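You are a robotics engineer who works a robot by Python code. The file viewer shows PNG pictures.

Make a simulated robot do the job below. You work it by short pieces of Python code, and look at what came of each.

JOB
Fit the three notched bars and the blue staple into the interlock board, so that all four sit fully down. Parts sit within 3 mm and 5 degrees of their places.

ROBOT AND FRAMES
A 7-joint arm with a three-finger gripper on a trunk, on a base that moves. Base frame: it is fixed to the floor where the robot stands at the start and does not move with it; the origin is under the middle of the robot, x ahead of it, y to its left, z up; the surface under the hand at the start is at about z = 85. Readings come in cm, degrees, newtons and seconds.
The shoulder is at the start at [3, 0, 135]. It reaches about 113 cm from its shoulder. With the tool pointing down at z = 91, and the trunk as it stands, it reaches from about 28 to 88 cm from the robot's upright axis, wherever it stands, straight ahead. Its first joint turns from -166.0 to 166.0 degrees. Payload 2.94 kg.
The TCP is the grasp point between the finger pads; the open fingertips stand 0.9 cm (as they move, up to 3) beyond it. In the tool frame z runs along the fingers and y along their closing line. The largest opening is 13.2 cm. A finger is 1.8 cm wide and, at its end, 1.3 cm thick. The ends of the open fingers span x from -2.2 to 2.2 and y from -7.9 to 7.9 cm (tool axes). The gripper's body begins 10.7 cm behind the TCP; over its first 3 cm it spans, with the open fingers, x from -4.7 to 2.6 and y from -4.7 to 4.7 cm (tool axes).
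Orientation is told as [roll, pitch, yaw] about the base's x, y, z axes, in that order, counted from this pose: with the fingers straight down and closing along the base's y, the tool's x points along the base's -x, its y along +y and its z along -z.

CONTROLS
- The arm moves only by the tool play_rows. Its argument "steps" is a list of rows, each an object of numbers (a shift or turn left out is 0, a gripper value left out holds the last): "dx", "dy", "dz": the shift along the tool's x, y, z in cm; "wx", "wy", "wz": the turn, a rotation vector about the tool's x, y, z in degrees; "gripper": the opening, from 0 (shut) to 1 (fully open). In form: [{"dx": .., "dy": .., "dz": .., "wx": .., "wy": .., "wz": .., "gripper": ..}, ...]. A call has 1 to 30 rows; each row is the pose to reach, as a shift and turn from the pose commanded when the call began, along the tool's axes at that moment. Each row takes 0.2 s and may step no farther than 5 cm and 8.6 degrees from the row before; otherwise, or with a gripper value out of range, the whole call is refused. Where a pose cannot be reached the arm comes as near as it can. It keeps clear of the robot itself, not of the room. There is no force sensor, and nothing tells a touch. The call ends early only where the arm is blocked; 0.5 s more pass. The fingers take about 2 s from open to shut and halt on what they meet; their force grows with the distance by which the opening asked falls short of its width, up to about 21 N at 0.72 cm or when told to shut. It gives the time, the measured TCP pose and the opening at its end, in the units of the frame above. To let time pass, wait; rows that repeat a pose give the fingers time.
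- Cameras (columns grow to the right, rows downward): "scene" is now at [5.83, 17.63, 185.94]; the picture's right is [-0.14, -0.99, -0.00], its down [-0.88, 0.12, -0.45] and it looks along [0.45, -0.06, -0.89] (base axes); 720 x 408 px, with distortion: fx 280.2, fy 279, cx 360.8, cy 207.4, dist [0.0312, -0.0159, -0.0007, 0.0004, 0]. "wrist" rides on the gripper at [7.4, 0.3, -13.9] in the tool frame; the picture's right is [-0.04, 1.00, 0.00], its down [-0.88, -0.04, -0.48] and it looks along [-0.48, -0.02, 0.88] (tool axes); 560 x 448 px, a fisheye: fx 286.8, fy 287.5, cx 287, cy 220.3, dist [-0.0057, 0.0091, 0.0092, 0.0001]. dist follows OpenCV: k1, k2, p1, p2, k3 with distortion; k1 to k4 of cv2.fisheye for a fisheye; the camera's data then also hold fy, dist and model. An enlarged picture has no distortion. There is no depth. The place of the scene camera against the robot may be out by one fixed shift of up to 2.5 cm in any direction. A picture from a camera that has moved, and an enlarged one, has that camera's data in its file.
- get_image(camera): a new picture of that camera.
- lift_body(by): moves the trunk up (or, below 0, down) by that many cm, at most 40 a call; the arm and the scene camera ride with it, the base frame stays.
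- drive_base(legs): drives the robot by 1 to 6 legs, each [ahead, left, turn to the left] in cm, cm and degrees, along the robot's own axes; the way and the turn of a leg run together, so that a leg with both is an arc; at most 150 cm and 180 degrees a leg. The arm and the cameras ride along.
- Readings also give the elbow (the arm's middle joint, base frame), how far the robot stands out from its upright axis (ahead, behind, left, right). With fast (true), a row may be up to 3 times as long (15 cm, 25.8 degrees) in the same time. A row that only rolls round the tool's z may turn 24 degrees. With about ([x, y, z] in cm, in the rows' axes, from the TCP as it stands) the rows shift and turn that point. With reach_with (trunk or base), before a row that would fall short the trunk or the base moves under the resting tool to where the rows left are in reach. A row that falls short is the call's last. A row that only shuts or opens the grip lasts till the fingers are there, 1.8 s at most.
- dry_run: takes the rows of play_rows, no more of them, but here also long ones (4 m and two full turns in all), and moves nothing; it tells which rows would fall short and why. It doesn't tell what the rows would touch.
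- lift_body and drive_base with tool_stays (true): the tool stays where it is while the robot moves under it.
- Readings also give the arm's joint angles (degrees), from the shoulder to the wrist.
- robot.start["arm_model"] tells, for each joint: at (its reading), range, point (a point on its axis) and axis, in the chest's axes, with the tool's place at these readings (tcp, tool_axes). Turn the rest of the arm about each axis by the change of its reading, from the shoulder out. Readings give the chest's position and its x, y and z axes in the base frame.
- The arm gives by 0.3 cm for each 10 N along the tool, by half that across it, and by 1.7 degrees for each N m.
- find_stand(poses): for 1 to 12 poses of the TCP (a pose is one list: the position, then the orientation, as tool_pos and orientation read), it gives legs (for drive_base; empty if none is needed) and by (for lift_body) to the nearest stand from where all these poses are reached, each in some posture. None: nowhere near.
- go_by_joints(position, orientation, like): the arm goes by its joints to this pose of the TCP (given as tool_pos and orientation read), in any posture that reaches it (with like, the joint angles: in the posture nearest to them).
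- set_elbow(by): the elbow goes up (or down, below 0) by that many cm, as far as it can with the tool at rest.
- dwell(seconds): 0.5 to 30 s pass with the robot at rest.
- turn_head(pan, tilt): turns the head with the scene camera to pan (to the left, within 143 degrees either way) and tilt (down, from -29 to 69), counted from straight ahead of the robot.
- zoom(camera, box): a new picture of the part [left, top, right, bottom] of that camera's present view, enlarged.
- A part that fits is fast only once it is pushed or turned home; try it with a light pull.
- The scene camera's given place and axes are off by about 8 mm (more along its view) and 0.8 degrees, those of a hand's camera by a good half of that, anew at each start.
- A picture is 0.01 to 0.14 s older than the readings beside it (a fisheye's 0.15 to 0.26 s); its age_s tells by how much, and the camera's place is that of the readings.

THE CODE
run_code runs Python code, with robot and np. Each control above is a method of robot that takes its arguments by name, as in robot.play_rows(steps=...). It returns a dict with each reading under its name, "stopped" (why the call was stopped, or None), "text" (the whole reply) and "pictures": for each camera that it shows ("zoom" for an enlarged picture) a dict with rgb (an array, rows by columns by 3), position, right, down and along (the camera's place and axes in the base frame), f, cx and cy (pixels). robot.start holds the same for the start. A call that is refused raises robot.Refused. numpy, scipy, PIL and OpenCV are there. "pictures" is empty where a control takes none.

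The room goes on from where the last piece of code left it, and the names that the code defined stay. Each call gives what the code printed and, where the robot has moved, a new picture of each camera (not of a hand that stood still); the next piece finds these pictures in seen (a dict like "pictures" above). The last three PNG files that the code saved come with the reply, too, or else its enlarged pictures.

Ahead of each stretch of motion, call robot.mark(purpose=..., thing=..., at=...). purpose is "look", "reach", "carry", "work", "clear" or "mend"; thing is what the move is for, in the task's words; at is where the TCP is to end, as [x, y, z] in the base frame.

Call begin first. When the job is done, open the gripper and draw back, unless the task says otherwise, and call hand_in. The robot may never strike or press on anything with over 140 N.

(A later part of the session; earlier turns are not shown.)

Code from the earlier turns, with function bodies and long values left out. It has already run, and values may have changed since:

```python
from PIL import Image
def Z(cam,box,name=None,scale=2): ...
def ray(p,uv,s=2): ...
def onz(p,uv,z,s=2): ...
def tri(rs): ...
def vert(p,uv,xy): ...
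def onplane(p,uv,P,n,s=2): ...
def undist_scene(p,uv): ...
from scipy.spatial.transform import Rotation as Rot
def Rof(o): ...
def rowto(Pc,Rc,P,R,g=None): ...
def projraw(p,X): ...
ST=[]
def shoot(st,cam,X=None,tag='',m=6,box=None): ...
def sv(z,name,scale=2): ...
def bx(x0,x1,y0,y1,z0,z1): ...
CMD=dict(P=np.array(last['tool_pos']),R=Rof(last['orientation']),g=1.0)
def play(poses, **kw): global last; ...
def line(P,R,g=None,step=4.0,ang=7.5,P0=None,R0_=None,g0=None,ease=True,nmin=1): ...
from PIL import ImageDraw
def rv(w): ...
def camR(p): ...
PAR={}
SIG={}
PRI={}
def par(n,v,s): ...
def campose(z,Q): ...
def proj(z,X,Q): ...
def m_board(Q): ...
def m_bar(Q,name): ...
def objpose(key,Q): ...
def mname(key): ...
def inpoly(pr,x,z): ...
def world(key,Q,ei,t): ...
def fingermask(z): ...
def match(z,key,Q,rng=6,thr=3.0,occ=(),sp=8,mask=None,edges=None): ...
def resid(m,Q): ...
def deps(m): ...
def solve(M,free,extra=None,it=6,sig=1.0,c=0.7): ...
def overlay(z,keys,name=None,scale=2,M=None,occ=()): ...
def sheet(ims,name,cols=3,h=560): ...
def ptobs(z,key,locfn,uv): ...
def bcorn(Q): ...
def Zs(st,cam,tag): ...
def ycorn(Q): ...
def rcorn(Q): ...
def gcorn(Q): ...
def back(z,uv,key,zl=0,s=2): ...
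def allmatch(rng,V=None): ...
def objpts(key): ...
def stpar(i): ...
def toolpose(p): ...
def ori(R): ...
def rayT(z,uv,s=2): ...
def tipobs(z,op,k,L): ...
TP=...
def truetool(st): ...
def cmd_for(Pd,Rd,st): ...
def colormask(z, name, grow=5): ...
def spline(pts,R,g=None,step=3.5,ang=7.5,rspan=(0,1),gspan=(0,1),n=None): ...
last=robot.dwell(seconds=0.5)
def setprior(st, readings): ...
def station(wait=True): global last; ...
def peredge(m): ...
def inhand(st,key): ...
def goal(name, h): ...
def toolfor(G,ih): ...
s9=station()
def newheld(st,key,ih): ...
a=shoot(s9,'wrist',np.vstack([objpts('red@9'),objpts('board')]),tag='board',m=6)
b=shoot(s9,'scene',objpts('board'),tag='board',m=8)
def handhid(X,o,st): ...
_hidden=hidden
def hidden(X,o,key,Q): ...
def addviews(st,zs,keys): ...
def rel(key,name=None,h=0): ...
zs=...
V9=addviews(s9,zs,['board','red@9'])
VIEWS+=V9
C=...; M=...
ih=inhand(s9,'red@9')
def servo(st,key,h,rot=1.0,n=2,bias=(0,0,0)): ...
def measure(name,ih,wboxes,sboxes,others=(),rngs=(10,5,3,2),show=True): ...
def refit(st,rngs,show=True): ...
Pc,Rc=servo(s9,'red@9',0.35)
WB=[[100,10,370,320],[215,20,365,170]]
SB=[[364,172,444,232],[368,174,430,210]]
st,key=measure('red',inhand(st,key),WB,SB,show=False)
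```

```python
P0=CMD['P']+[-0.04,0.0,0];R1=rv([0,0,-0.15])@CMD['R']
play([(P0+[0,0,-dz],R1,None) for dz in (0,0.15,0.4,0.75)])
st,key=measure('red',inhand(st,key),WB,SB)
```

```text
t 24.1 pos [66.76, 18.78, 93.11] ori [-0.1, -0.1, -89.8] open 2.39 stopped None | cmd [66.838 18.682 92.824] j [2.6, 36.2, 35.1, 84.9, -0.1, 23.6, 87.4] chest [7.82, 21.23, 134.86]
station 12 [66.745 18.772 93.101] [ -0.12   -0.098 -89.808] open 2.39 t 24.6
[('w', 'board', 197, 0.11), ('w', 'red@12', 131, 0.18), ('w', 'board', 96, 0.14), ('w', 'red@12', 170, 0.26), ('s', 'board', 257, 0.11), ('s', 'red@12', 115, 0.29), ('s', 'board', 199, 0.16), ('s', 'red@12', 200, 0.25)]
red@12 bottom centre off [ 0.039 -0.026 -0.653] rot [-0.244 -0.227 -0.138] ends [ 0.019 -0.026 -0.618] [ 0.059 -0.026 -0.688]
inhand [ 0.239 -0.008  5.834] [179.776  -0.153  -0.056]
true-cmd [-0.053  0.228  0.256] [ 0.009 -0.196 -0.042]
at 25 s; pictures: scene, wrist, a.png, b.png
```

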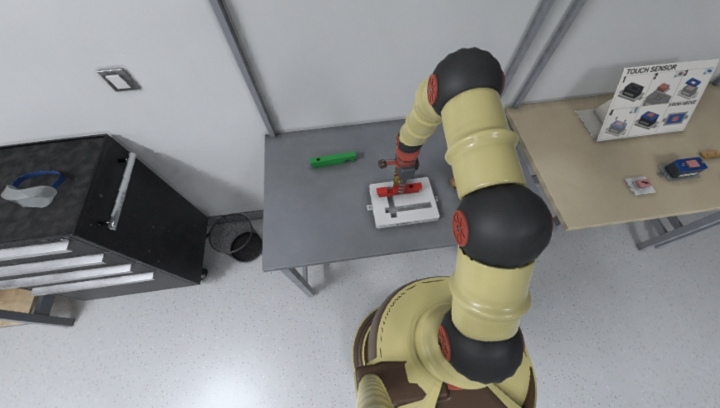

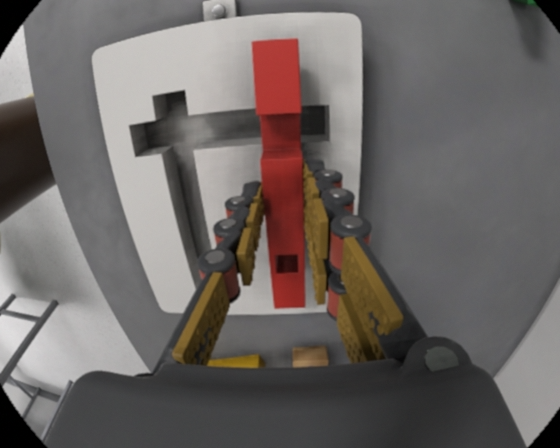

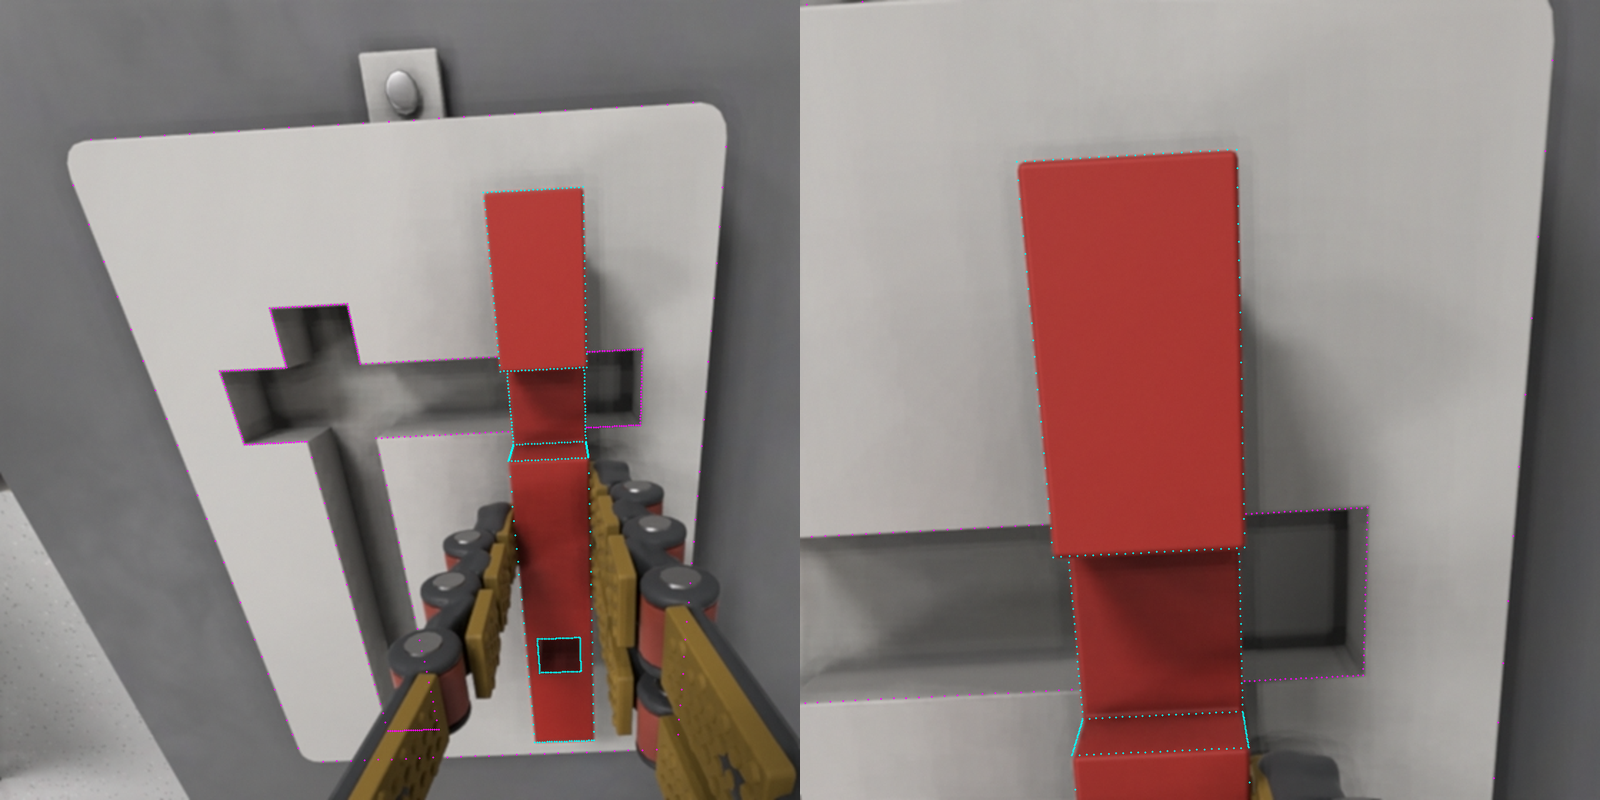

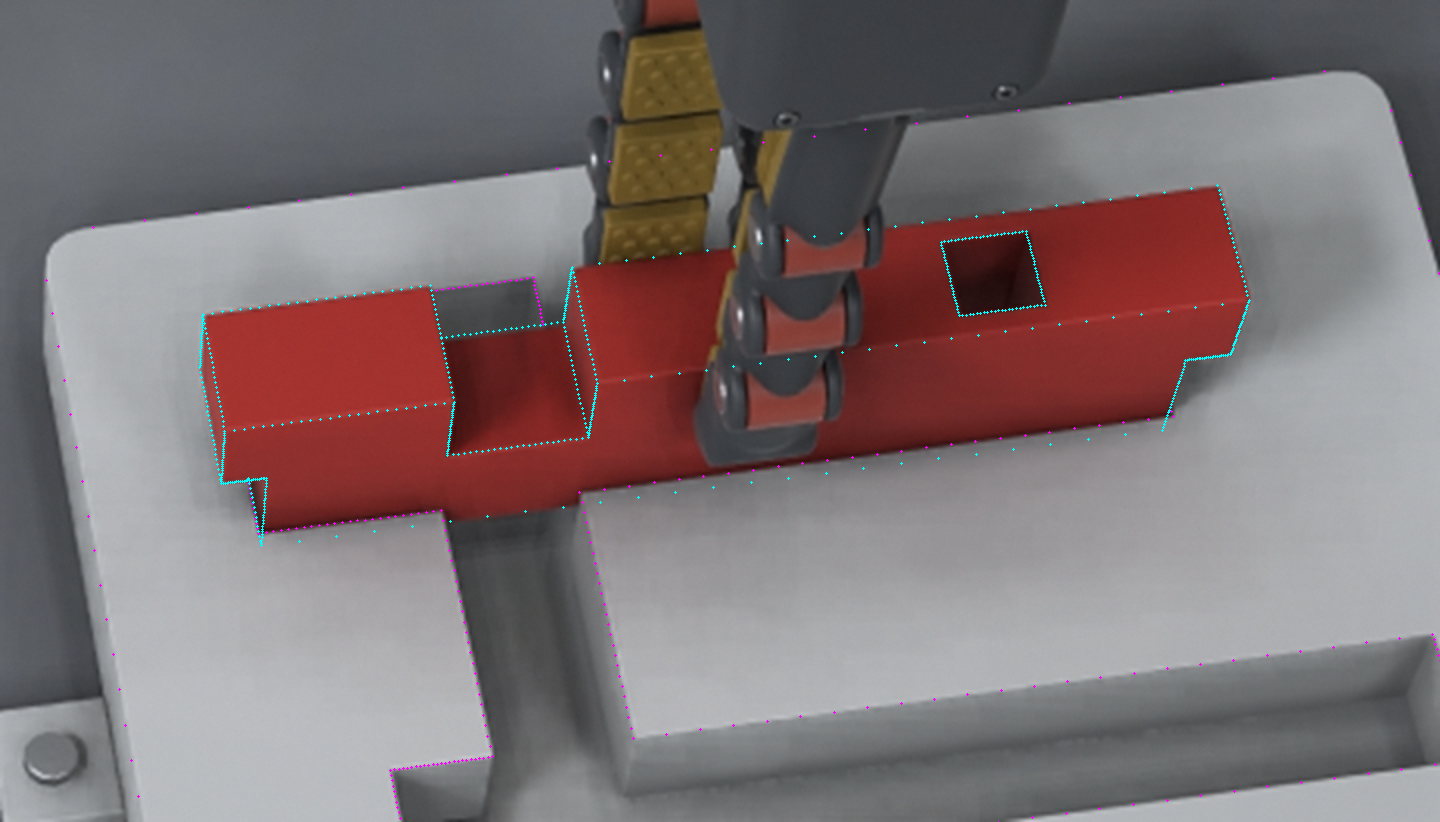

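```python
def hidden(X,o,key,Q):
    if isinstance(key,tuple): return handhid(X,o,ST[key[1]])
    if key=='board':
        P,R=objpose('board',Q);Xl=(X-P)@R;ol=(o-P)@R;t=-Xl[:,2]/(ol[2]-Xl[:,2]);H=Xl+(ol-Xl)*t[:,None]
        return (Xl[:,2]<-0.02)&~inpoly(m_board(Q)[0][:20,0,:2],H[:,0],H[:,1])
    return _hidden(X,o,key,Q)
def addviews(st,zs,keys):
    return [(z,k,dict(occ=tuple(x for x in keys if x!=k)+(('hand',st['i']),))) for z in zs for k in keys]
robot.mark(purpose='work',thing='red notched bar',at=[66.8,19.0,91.25])
play(line(CMD['P']+[-0.02,0,-2.0],CMD['R'],step=0.5))
st,key=measure('red',inhand(st,key),WB,SB)
```

```text
t 25.9 pos [66.7, 18.79, 91.35] ori [0.0, 0.0, -89.8] open 2.39 stopped None | cmd [66.818 18.682 90.824] j [2.6, 38.0, 35.5, 83.8, 0.1, 22.4, 87.2] chest [7.77, 21.23, 134.87]
station 13 [66.69  18.768 91.37 ] [  0.     -0.049 -89.814] open 2.39 t 26.4
[('w', 'board', 221, 0.12), ('w', 'red@13', 132, 0.2), ('w', 'board', 108, 0.13), ('w', 'red@13', 170, 0.16), ('s', 'board', 259, 0.13), ('s', 'red@13', 105, 0.23), ('s', 'board', 201, 0.16), ('s', 'red@13', 178, 0.21)]
red@13 bottom centre off [-0.021 -0.007 -2.352] rot [ 0.001 -0.223 -0.119] ends [-0.038 -0.007 -2.352] [-0.004 -0.007 -2.351]
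inhand [ 0.248 -0.013  5.833] [179.811   0.025  -0.076]
true-cmd [-0.093  0.23   0.556] [ 0.04  -0.129 -0.041]
at 26 s; pictures: scene, wrist, a.png, b.png
```

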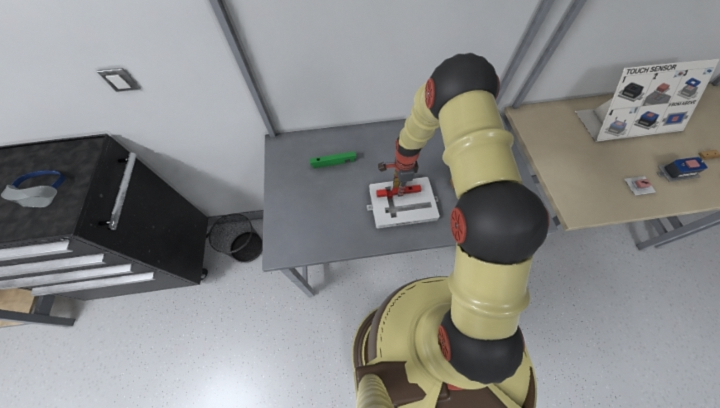

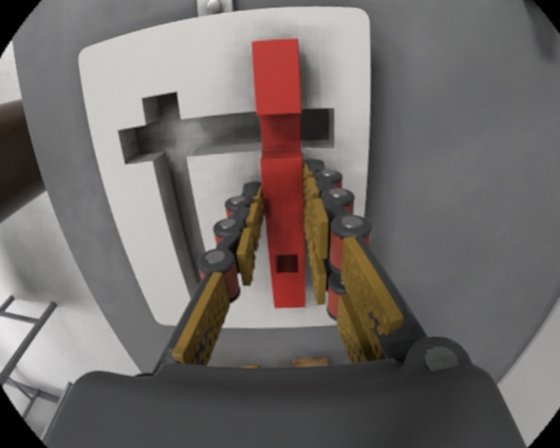

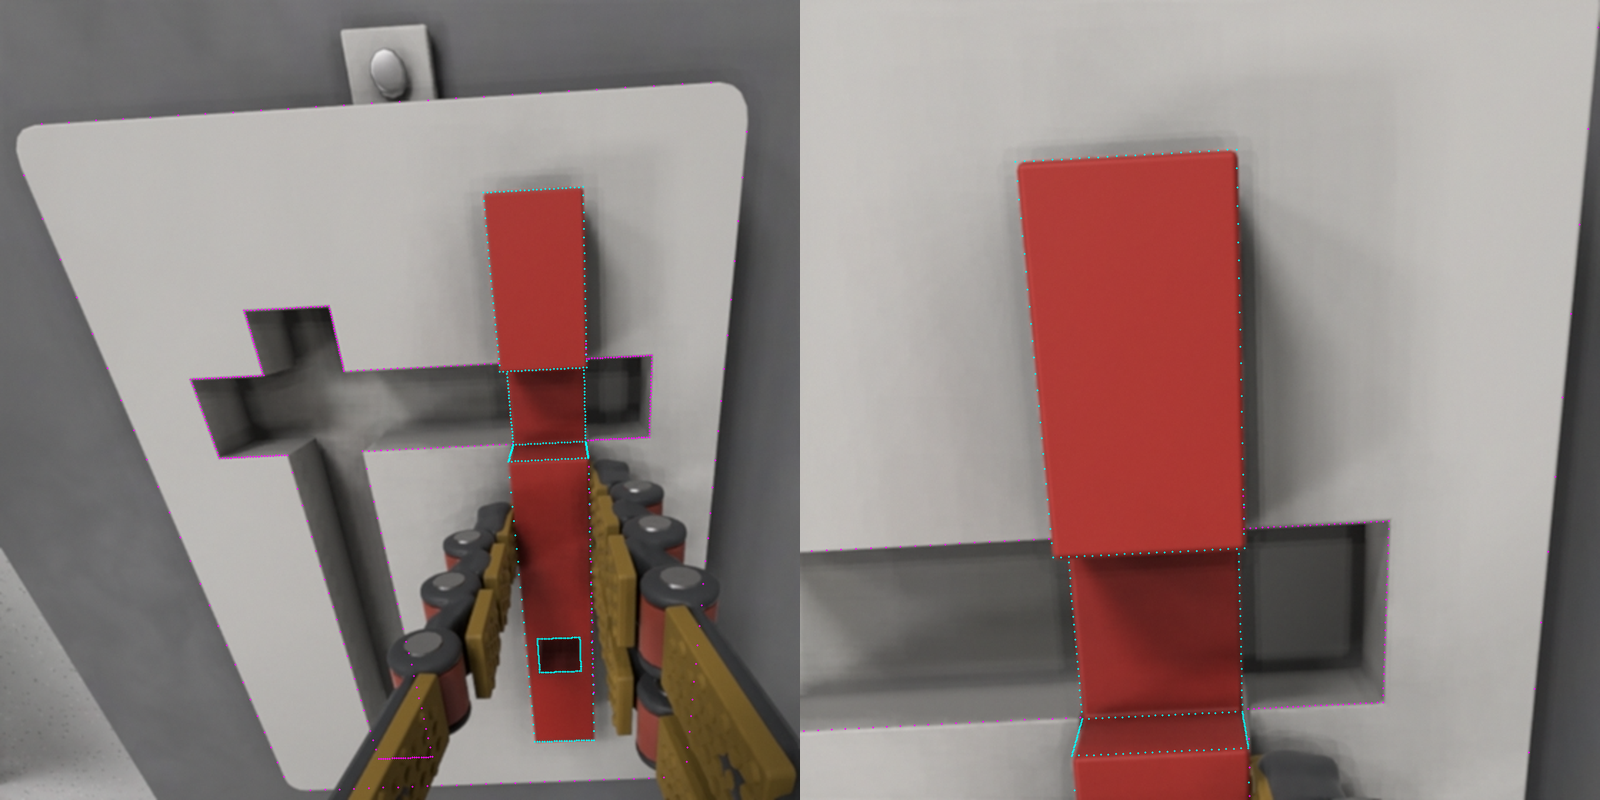

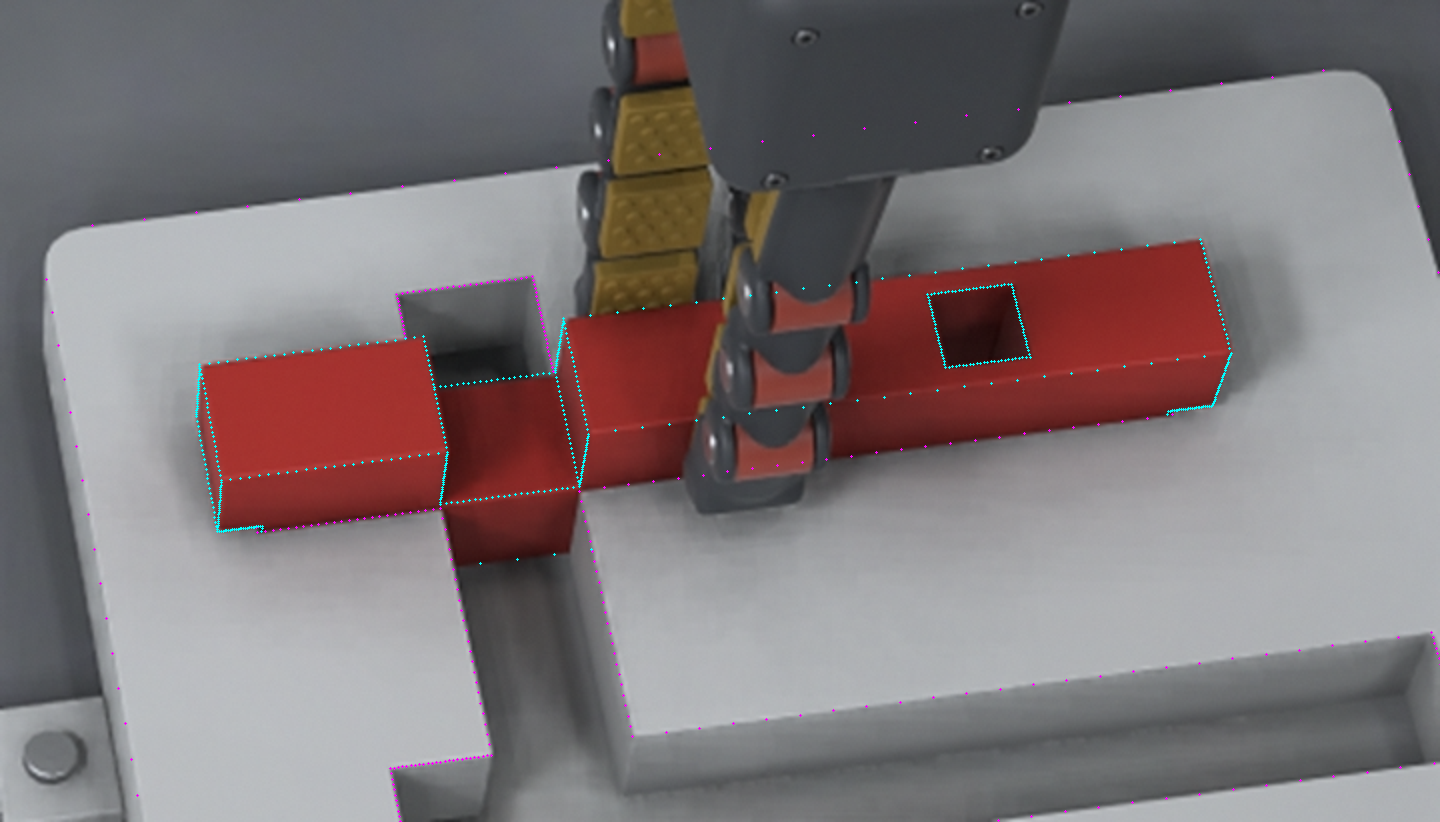

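```python
z1=shoot(st,'wrist',box=[110,85,200,175]);z2=shoot(st,'scene',box=[380,188,410,220])
def enh(z,g=0.6):
    return (255*(z['rgb']/255.)**g).astype(np.uint8)
def drawpts(z,X,name,scale=2,img=None):
    im=Image.fromarray(z['rgb'] if img is None else img).resize((z['rgb'].shape[1]*scale,z['rgb'].shape[0]*scale),Image.BICUBIC);d=ImageDraw.Draw(im)
    for Xs,col in X:
        for u,v in (proj(z,Xs,PAR)+.5)*scale-.5:d.ellipse([u-1.5,v-1.5,u+1.5,v+1.5],fill=col)
    im.save(name)
Pb,Rb=objpose('board',PAR);E=m_board(PAR)[0][:20]
X=np.vstack([np.linspace(e[0],e[1],8) for e in E])
L=[((X+[0,0,-2.35])@Rb.T+Pb,(255,0,0)),((X+[0,0,-2.65])@Rb.T+Pb,(0,255,0))]
drawpts(z1,L,'a.png');drawpts(z2,L,'b.png')
```

```text
at 26 s; pictures: a.png, b.png
```

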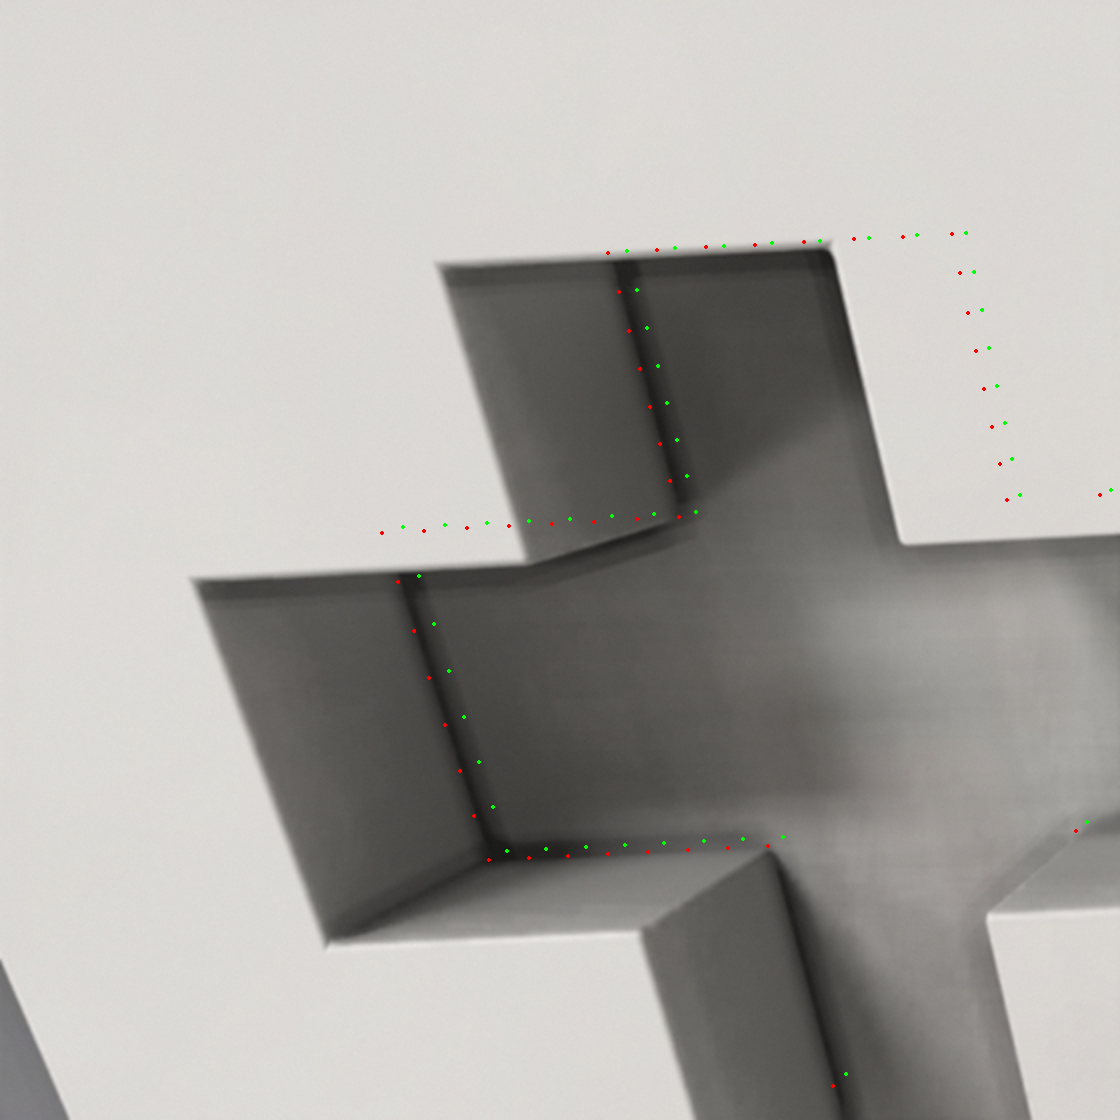

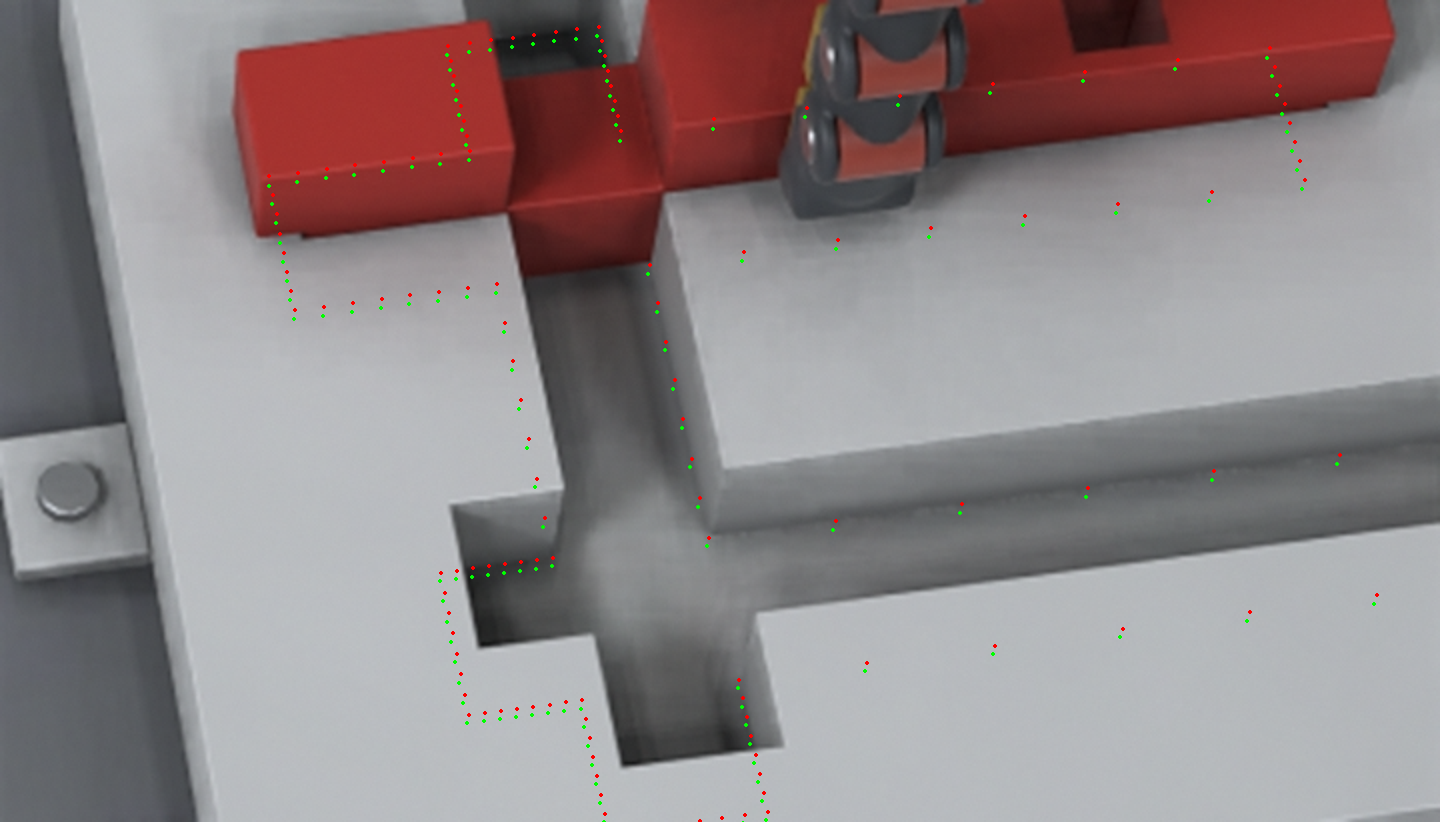

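```python
robot.mark(purpose='work',thing='red notched bar',at=[66.7,19.0,91.4])
P0=CMD['P'].copy();R1=CMD['R']
play([(P0+[0,0,dz],R1,None) for dz in (-0.25,-0.3,0.1,0.5)])
st,key=measure('red',inhand(st,key),WB,SB,show=False)
overlay(st['zs'][-1],st['keys'],'b.png')
```

```text
t 27.7 pos [66.65, 18.7, 91.55] ori [0.0, -0.1, -89.7] open 2.39 stopped None | cmd [66.818 18.682 91.324] j [2.6, 37.6, 35.5, 84.1, -0.1, 22.5, 87.4] chest [7.71, 21.21, 134.91]
station 14 [66.66  18.751 91.556] [ -0.041  -0.061 -89.766] open 2.39 t 28.2
[('w', 'board', 214, 0.12), ('w', 'red@14', 132, 0.2), ('w', 'board', 102, 0.12), ('w', 'red@14', 170, 0.16), ('s', 'board', 258, 0.11), ('s', 'red@14', 107, 0.23), ('s', 'board', 201, 0.18), ('s', 'red@14', 177, 0.21)]
red@14 bottom centre off [-0.022 -0.034 -2.107] rot [-0.044 -0.159 -0.105] ends [-0.037 -0.033 -2.1  ] [-0.007 -0.034 -2.113]
inhand [ 0.25  -0.014  5.831] [179.846   0.045  -0.08 ]
true-cmd [-0.089  0.208  0.3  ] [ 0.01  -0.193 -0.032]
at 28 s; pictures: scene, wrist, b.png
```

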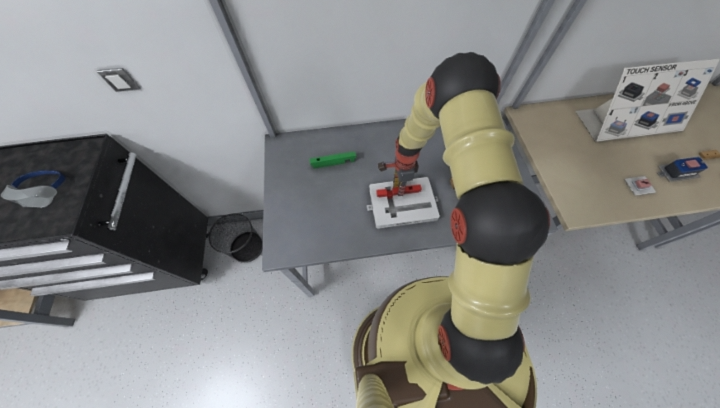

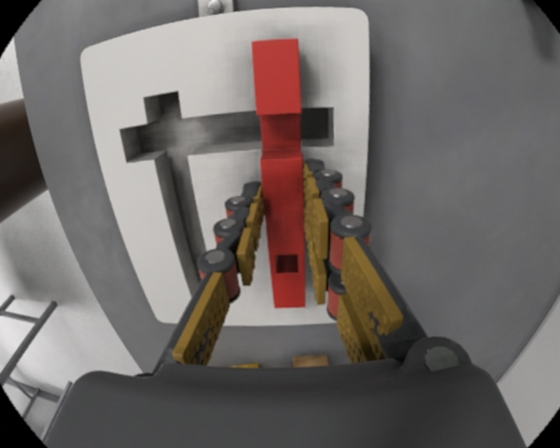

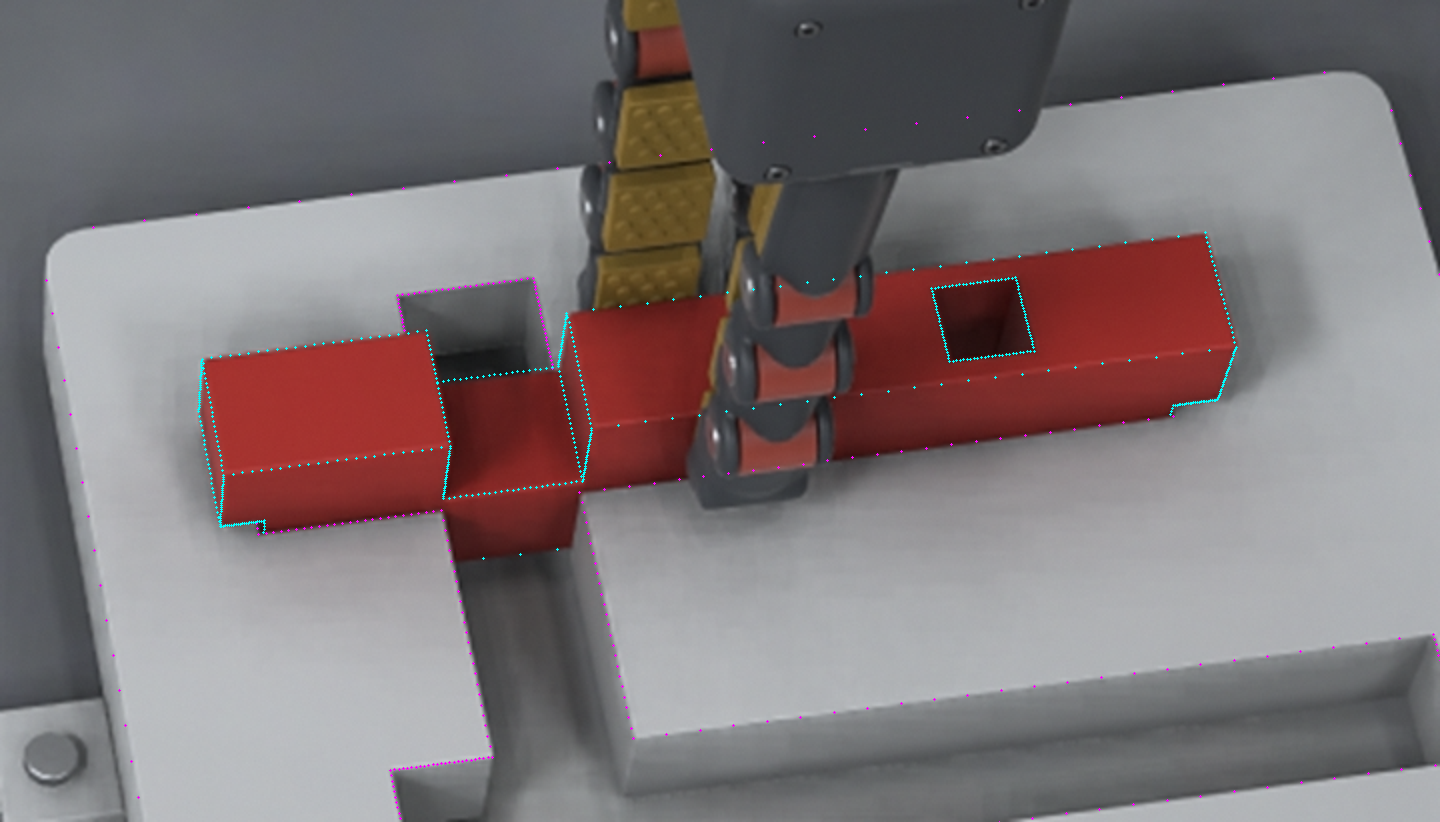

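```python
robot.mark(purpose='work',thing='red notched bar',at=[66.7,19.0,91.35])
P0=CMD['P']+[0,0.02,-0.4];R1=CMD['R']
play([(P0+[0,0,0.1],R1,None),(P0,R1,None)])
robot.mark(purpose='clear',thing='red notched bar',at=[66.7,19.0,96])
play([(P0,R1,0.33)])
P,R=objpose('yellow',PAR)
Pd=P+R@np.array([-0.1,0,PAR['bar_d'][1]+1.5]);Rd=Rof([0,0,PAR['yellow'][5]-360]);print(Pd,ori(Rd))
Pc=Pd+[0.1,-0.15,-0.25]
tr=spline([CMD['P']+[0,0,7.5],Pc+[1.5,4,7.5],Pc+[0,0,4.0]],Rd,step=3.5,rspan=(.15,.92))
rows=[rowto(CMD['P'],CMD['R'],*t) for t in tr];print(len(rows),robot.dry_run(steps=rows)['text'],last['opening'])
if last['opening']>3.8:
    robot.mark(purpose='reach',thing='yellow notched bar',at=[float(x) for x in Pd])
    play(tr)
    st=station()
    a=shoot(st,'wrist',objpts('yellow'),tag='yellow',m=10);overlay(a,['yellow'],'a.png')
    par('red@in',PAR['red@13'],[.3,.3,.3,1,1,1])
    b=shoot(st,'scene',box=[364,172,444,232]);overlay(b,['board','red@in'],'b.png')
```

```text
t 28.7 pos [66.74, 18.83, 91.25] ori [-0.1, -0.1, -89.8] open 2.39 stopped None | cmd [66.818 18.702 90.924] j [2.5, 38.0, 35.5, 83.8, -0.2, 22.4, 87.6] chest [7.68, 21.21, 134.92]
t 29.7 pos [66.61, 18.8, 91.1] ori [-0.1, -0.2, -89.8] open 4.35 stopped None | cmd [66.818 18.702 90.924] j [2.5, 38.0, 35.6, 83.8, -0.3, 22.3, 87.7] chest [7.69, 21.21, 134.91]
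[55.92  -8.514 90.787] [   0.       0.    -164.923]
15 every row is in reach 4.35
t 33.8 pos [55.95, -8.52, 94.6] ori [-0.1, -0.1, -164.8] open 4.35 stopped None | cmd [56.02  -8.664 94.537] j [33.1, 31.9, 36.7, 88.6, -0.2, 22.5, 132.0] chest [7.72, 20.93, 135.03]
station 15 [55.871 -8.559 94.611] [  -0.031   -0.125 -164.82 ] open 4.35 t 34.3
at 34 s; pictures: scene, wrist, a.png, b.png
```

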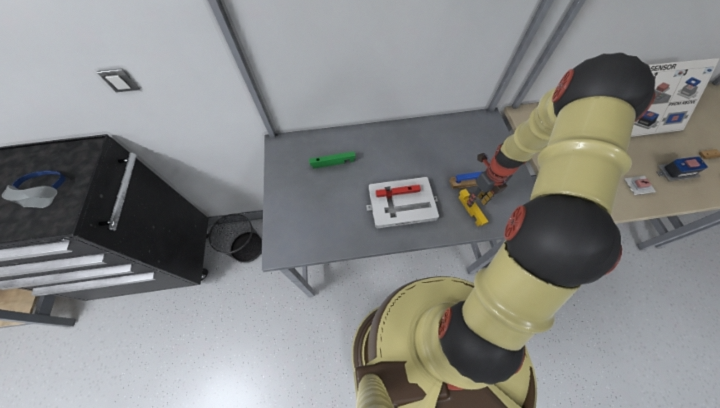

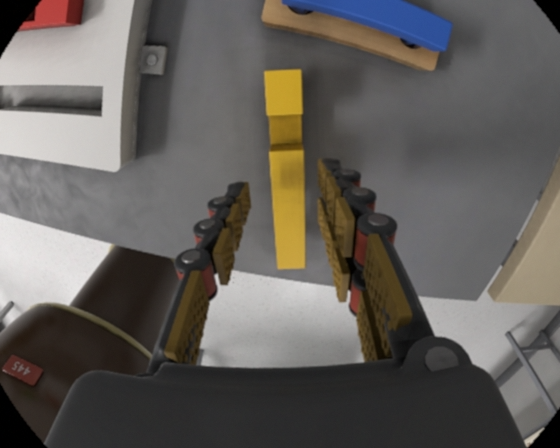

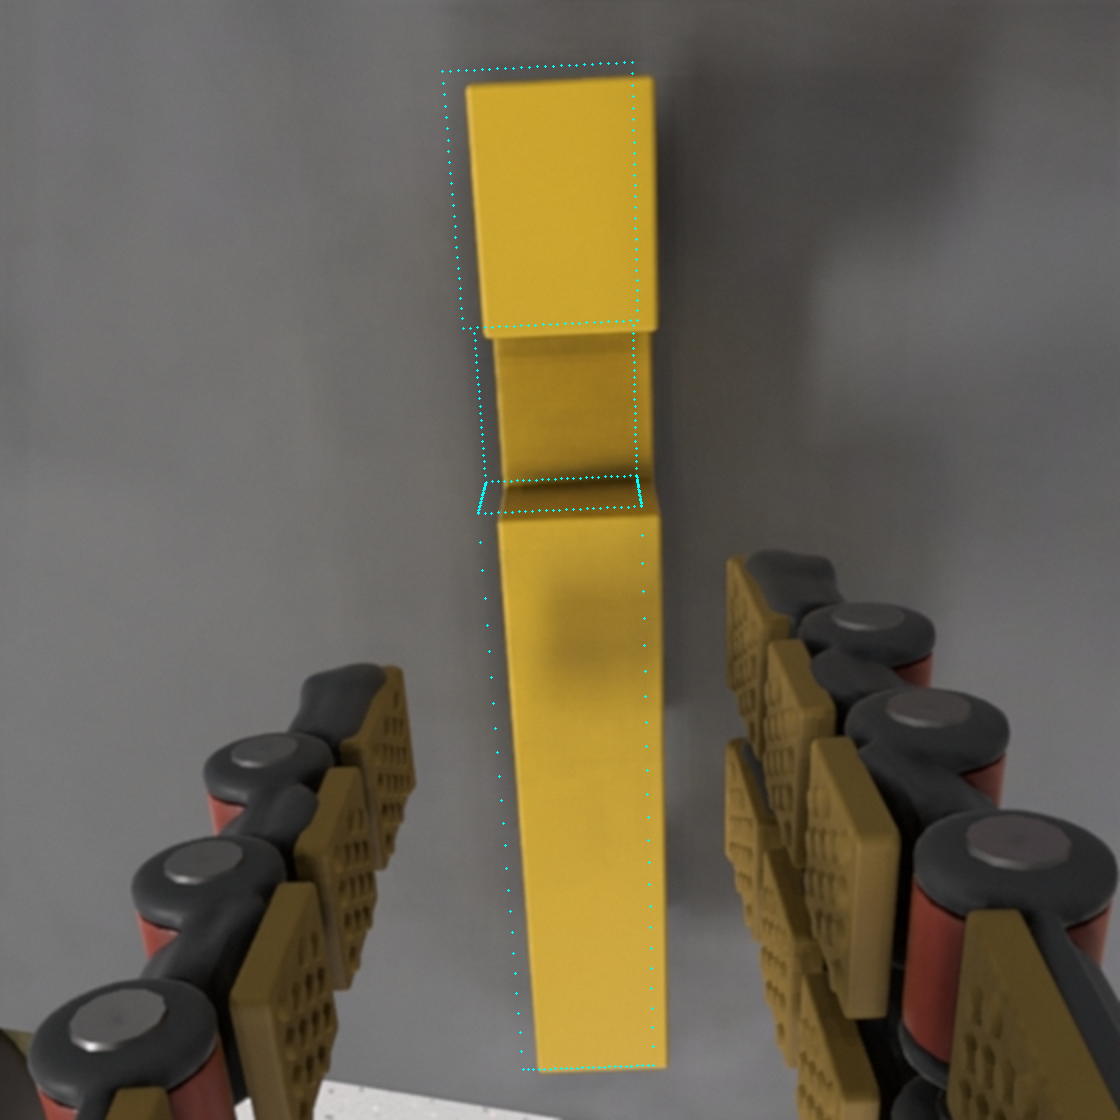

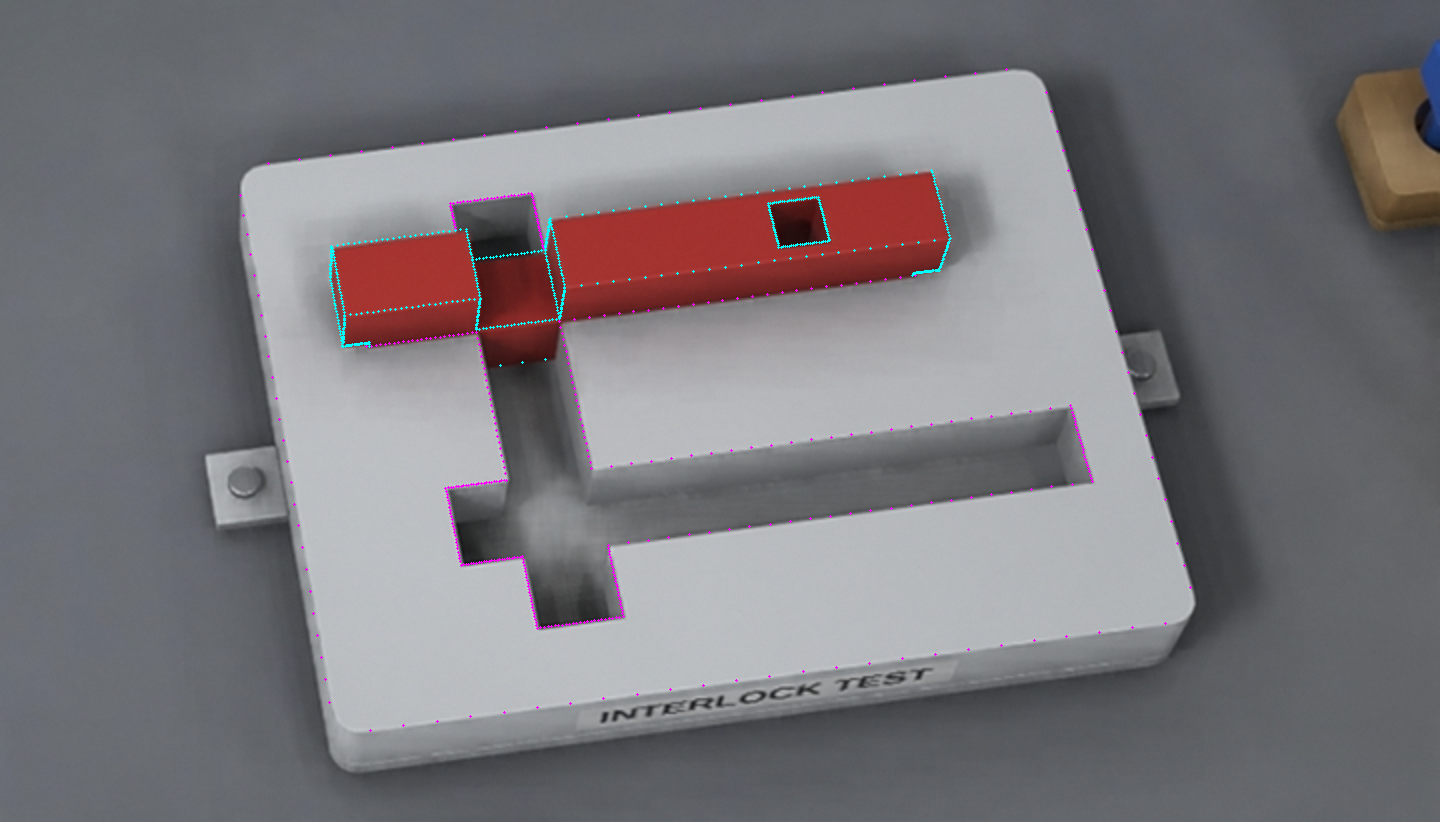

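```python
s15=st
c=shoot(st,'wrist',box=[0,0,170,175]);d=shoot(st,'wrist',box=[255,0,460,80],tag='staple');e=shoot(st,'scene',box=[445,165,500,230])
V=addviews(st,[a,e],['yellow'])+addviews(st,[b,c],['board','red@in'])
SIG['w15'][:3]=0.3
for rng in (16,8,3):
    m=allmatch(rng,V);solve(m,['w15','s15','red@in'],it=3,c=max(.7,rng/3))
print(PAR['w15'],PRI['w15'],[(x['z']['cam'][0],x['key'],len(x['t']),round(float(np.median(abs(resid(x,PAR)))),2)) for x in m])
VIEWS+=V+ST[13]['V']
for i in range(1,16):
    if 'w%d'%i in SIG: SIG['w%d'%i][:3]=0.1
for rng in (3,2):
    M=allmatch(rng);C=solve(M+TP,list(PAR),it=2)
for k in ['wm','sm','tips','tz','board','yellow','bar_d','yellow_d','board_d']:print(k,PAR[k],C[k])
for i in (1,2,3,4,6,7,8,9,13,15):print(i,PAR['w%d'%i]-PRI['w%d'%i])
rel('red@in');ih=inhand(s15,'yellow');print(ih[0],Rot.from_matrix(ih[1]).as_euler('xyz',degrees=True))
sheet([overlay(a,['yellow']),overlay(c,['board','red@in'])],'a.png',cols=2,h=800);sv(d,'b.png')
```

```text
[ 0.23   0.37   0.075  0.003 -0.029  0.057] [ 0.153  0.037 -0.026  0.146 -0.012  0.04 ] [('w', 'yellow', 168, 0.15), ('s', 'yellow', 115, 0.23), ('s', 'board', 275, 0.09), ('s', 'red@in', 123, 0.2), ('w', 'board', 255, 0.23), ('w', 'red@in', 127, 0.33)]
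wm [ 0.151  0.109  0.148 -0.361  0.147  0.221] [0.016 0.034 0.063 0.037 0.045 0.061]
sm [-0.786  0.525 -1.687 -0.152 -0.917  0.288] [0.107 0.085 0.128 0.051 0.06  0.072]
tips [2.926 2.755 0.895 0.875] [0.072 0.072 0.065 0.008]
tz [84.913] [0.079]
board [66.692 22.815 87.857 -0.008  0.039  0.383] [0.036 0.035 0.078 0.024 0.033 0.065]
yellow [ 55.776  -8.676  -0.      0.     -0.    195.038] [0.057 0.056 0.001 0.001 0.001 0.067]
bar_d [2.37  4.328 2.474 0.804 2.43 ] [0.003 0.006 0.009 0.005 0.008]
yellow_d [14.099 -4.843 -2.311  2.613  5.148] [0.019 0.008 0.007 0.013 0.013]
board_d [  2.502   2.51    2.497  -7.473 -12.008   4.544 -15.493   3.044 -11.018   3.256 -13.444   5.48  -17.426   7.469] [0.005 0.004 0.004 0.009 0.016 0.01  0.019 0.005 0.013 0.006 0.015 0.007 0.02  0.009]
1 [-0.053 -0.167 -0.009  0.111 -0.047 -0.063]
2 [-0.068 -0.256  0.004 -0.185  0.042 -0.098]
3 [ 0.119  0.031 -0.134 -0.065  0.072  0.048]
4 [-0.073  0.01  -0.023 -0.059  0.083  0.062]
6 [ 0.002  0.042  0.061 -0.008 -0.    -0.018]
7 [-0.048 -0.029  0.031 -0.012  0.009  0.004]
8 [-0.     0.     0.021  0.002 -0.007 -0.   ]
9 [ 0.037  0.082  0.102 -0.015 -0.063  0.03 ]
13 [ 0.031  0.084 -0.002 -0.012  0.034  0.02 ]
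15 [ 0.047  0.185  0.09  -0.103 -0.013 -0.   ]
red@in bottom centre off [-0.041  0.019 -2.351] rot [-0.079 -0.001 -0.069] ends [-0.05   0.019 -2.34 ] [-0.031  0.019 -2.363]
[-0.189  0.217  9.79 ] [ 179.928   -0.14  -179.858]
at 34 s; pictures: a.png, b.png
```

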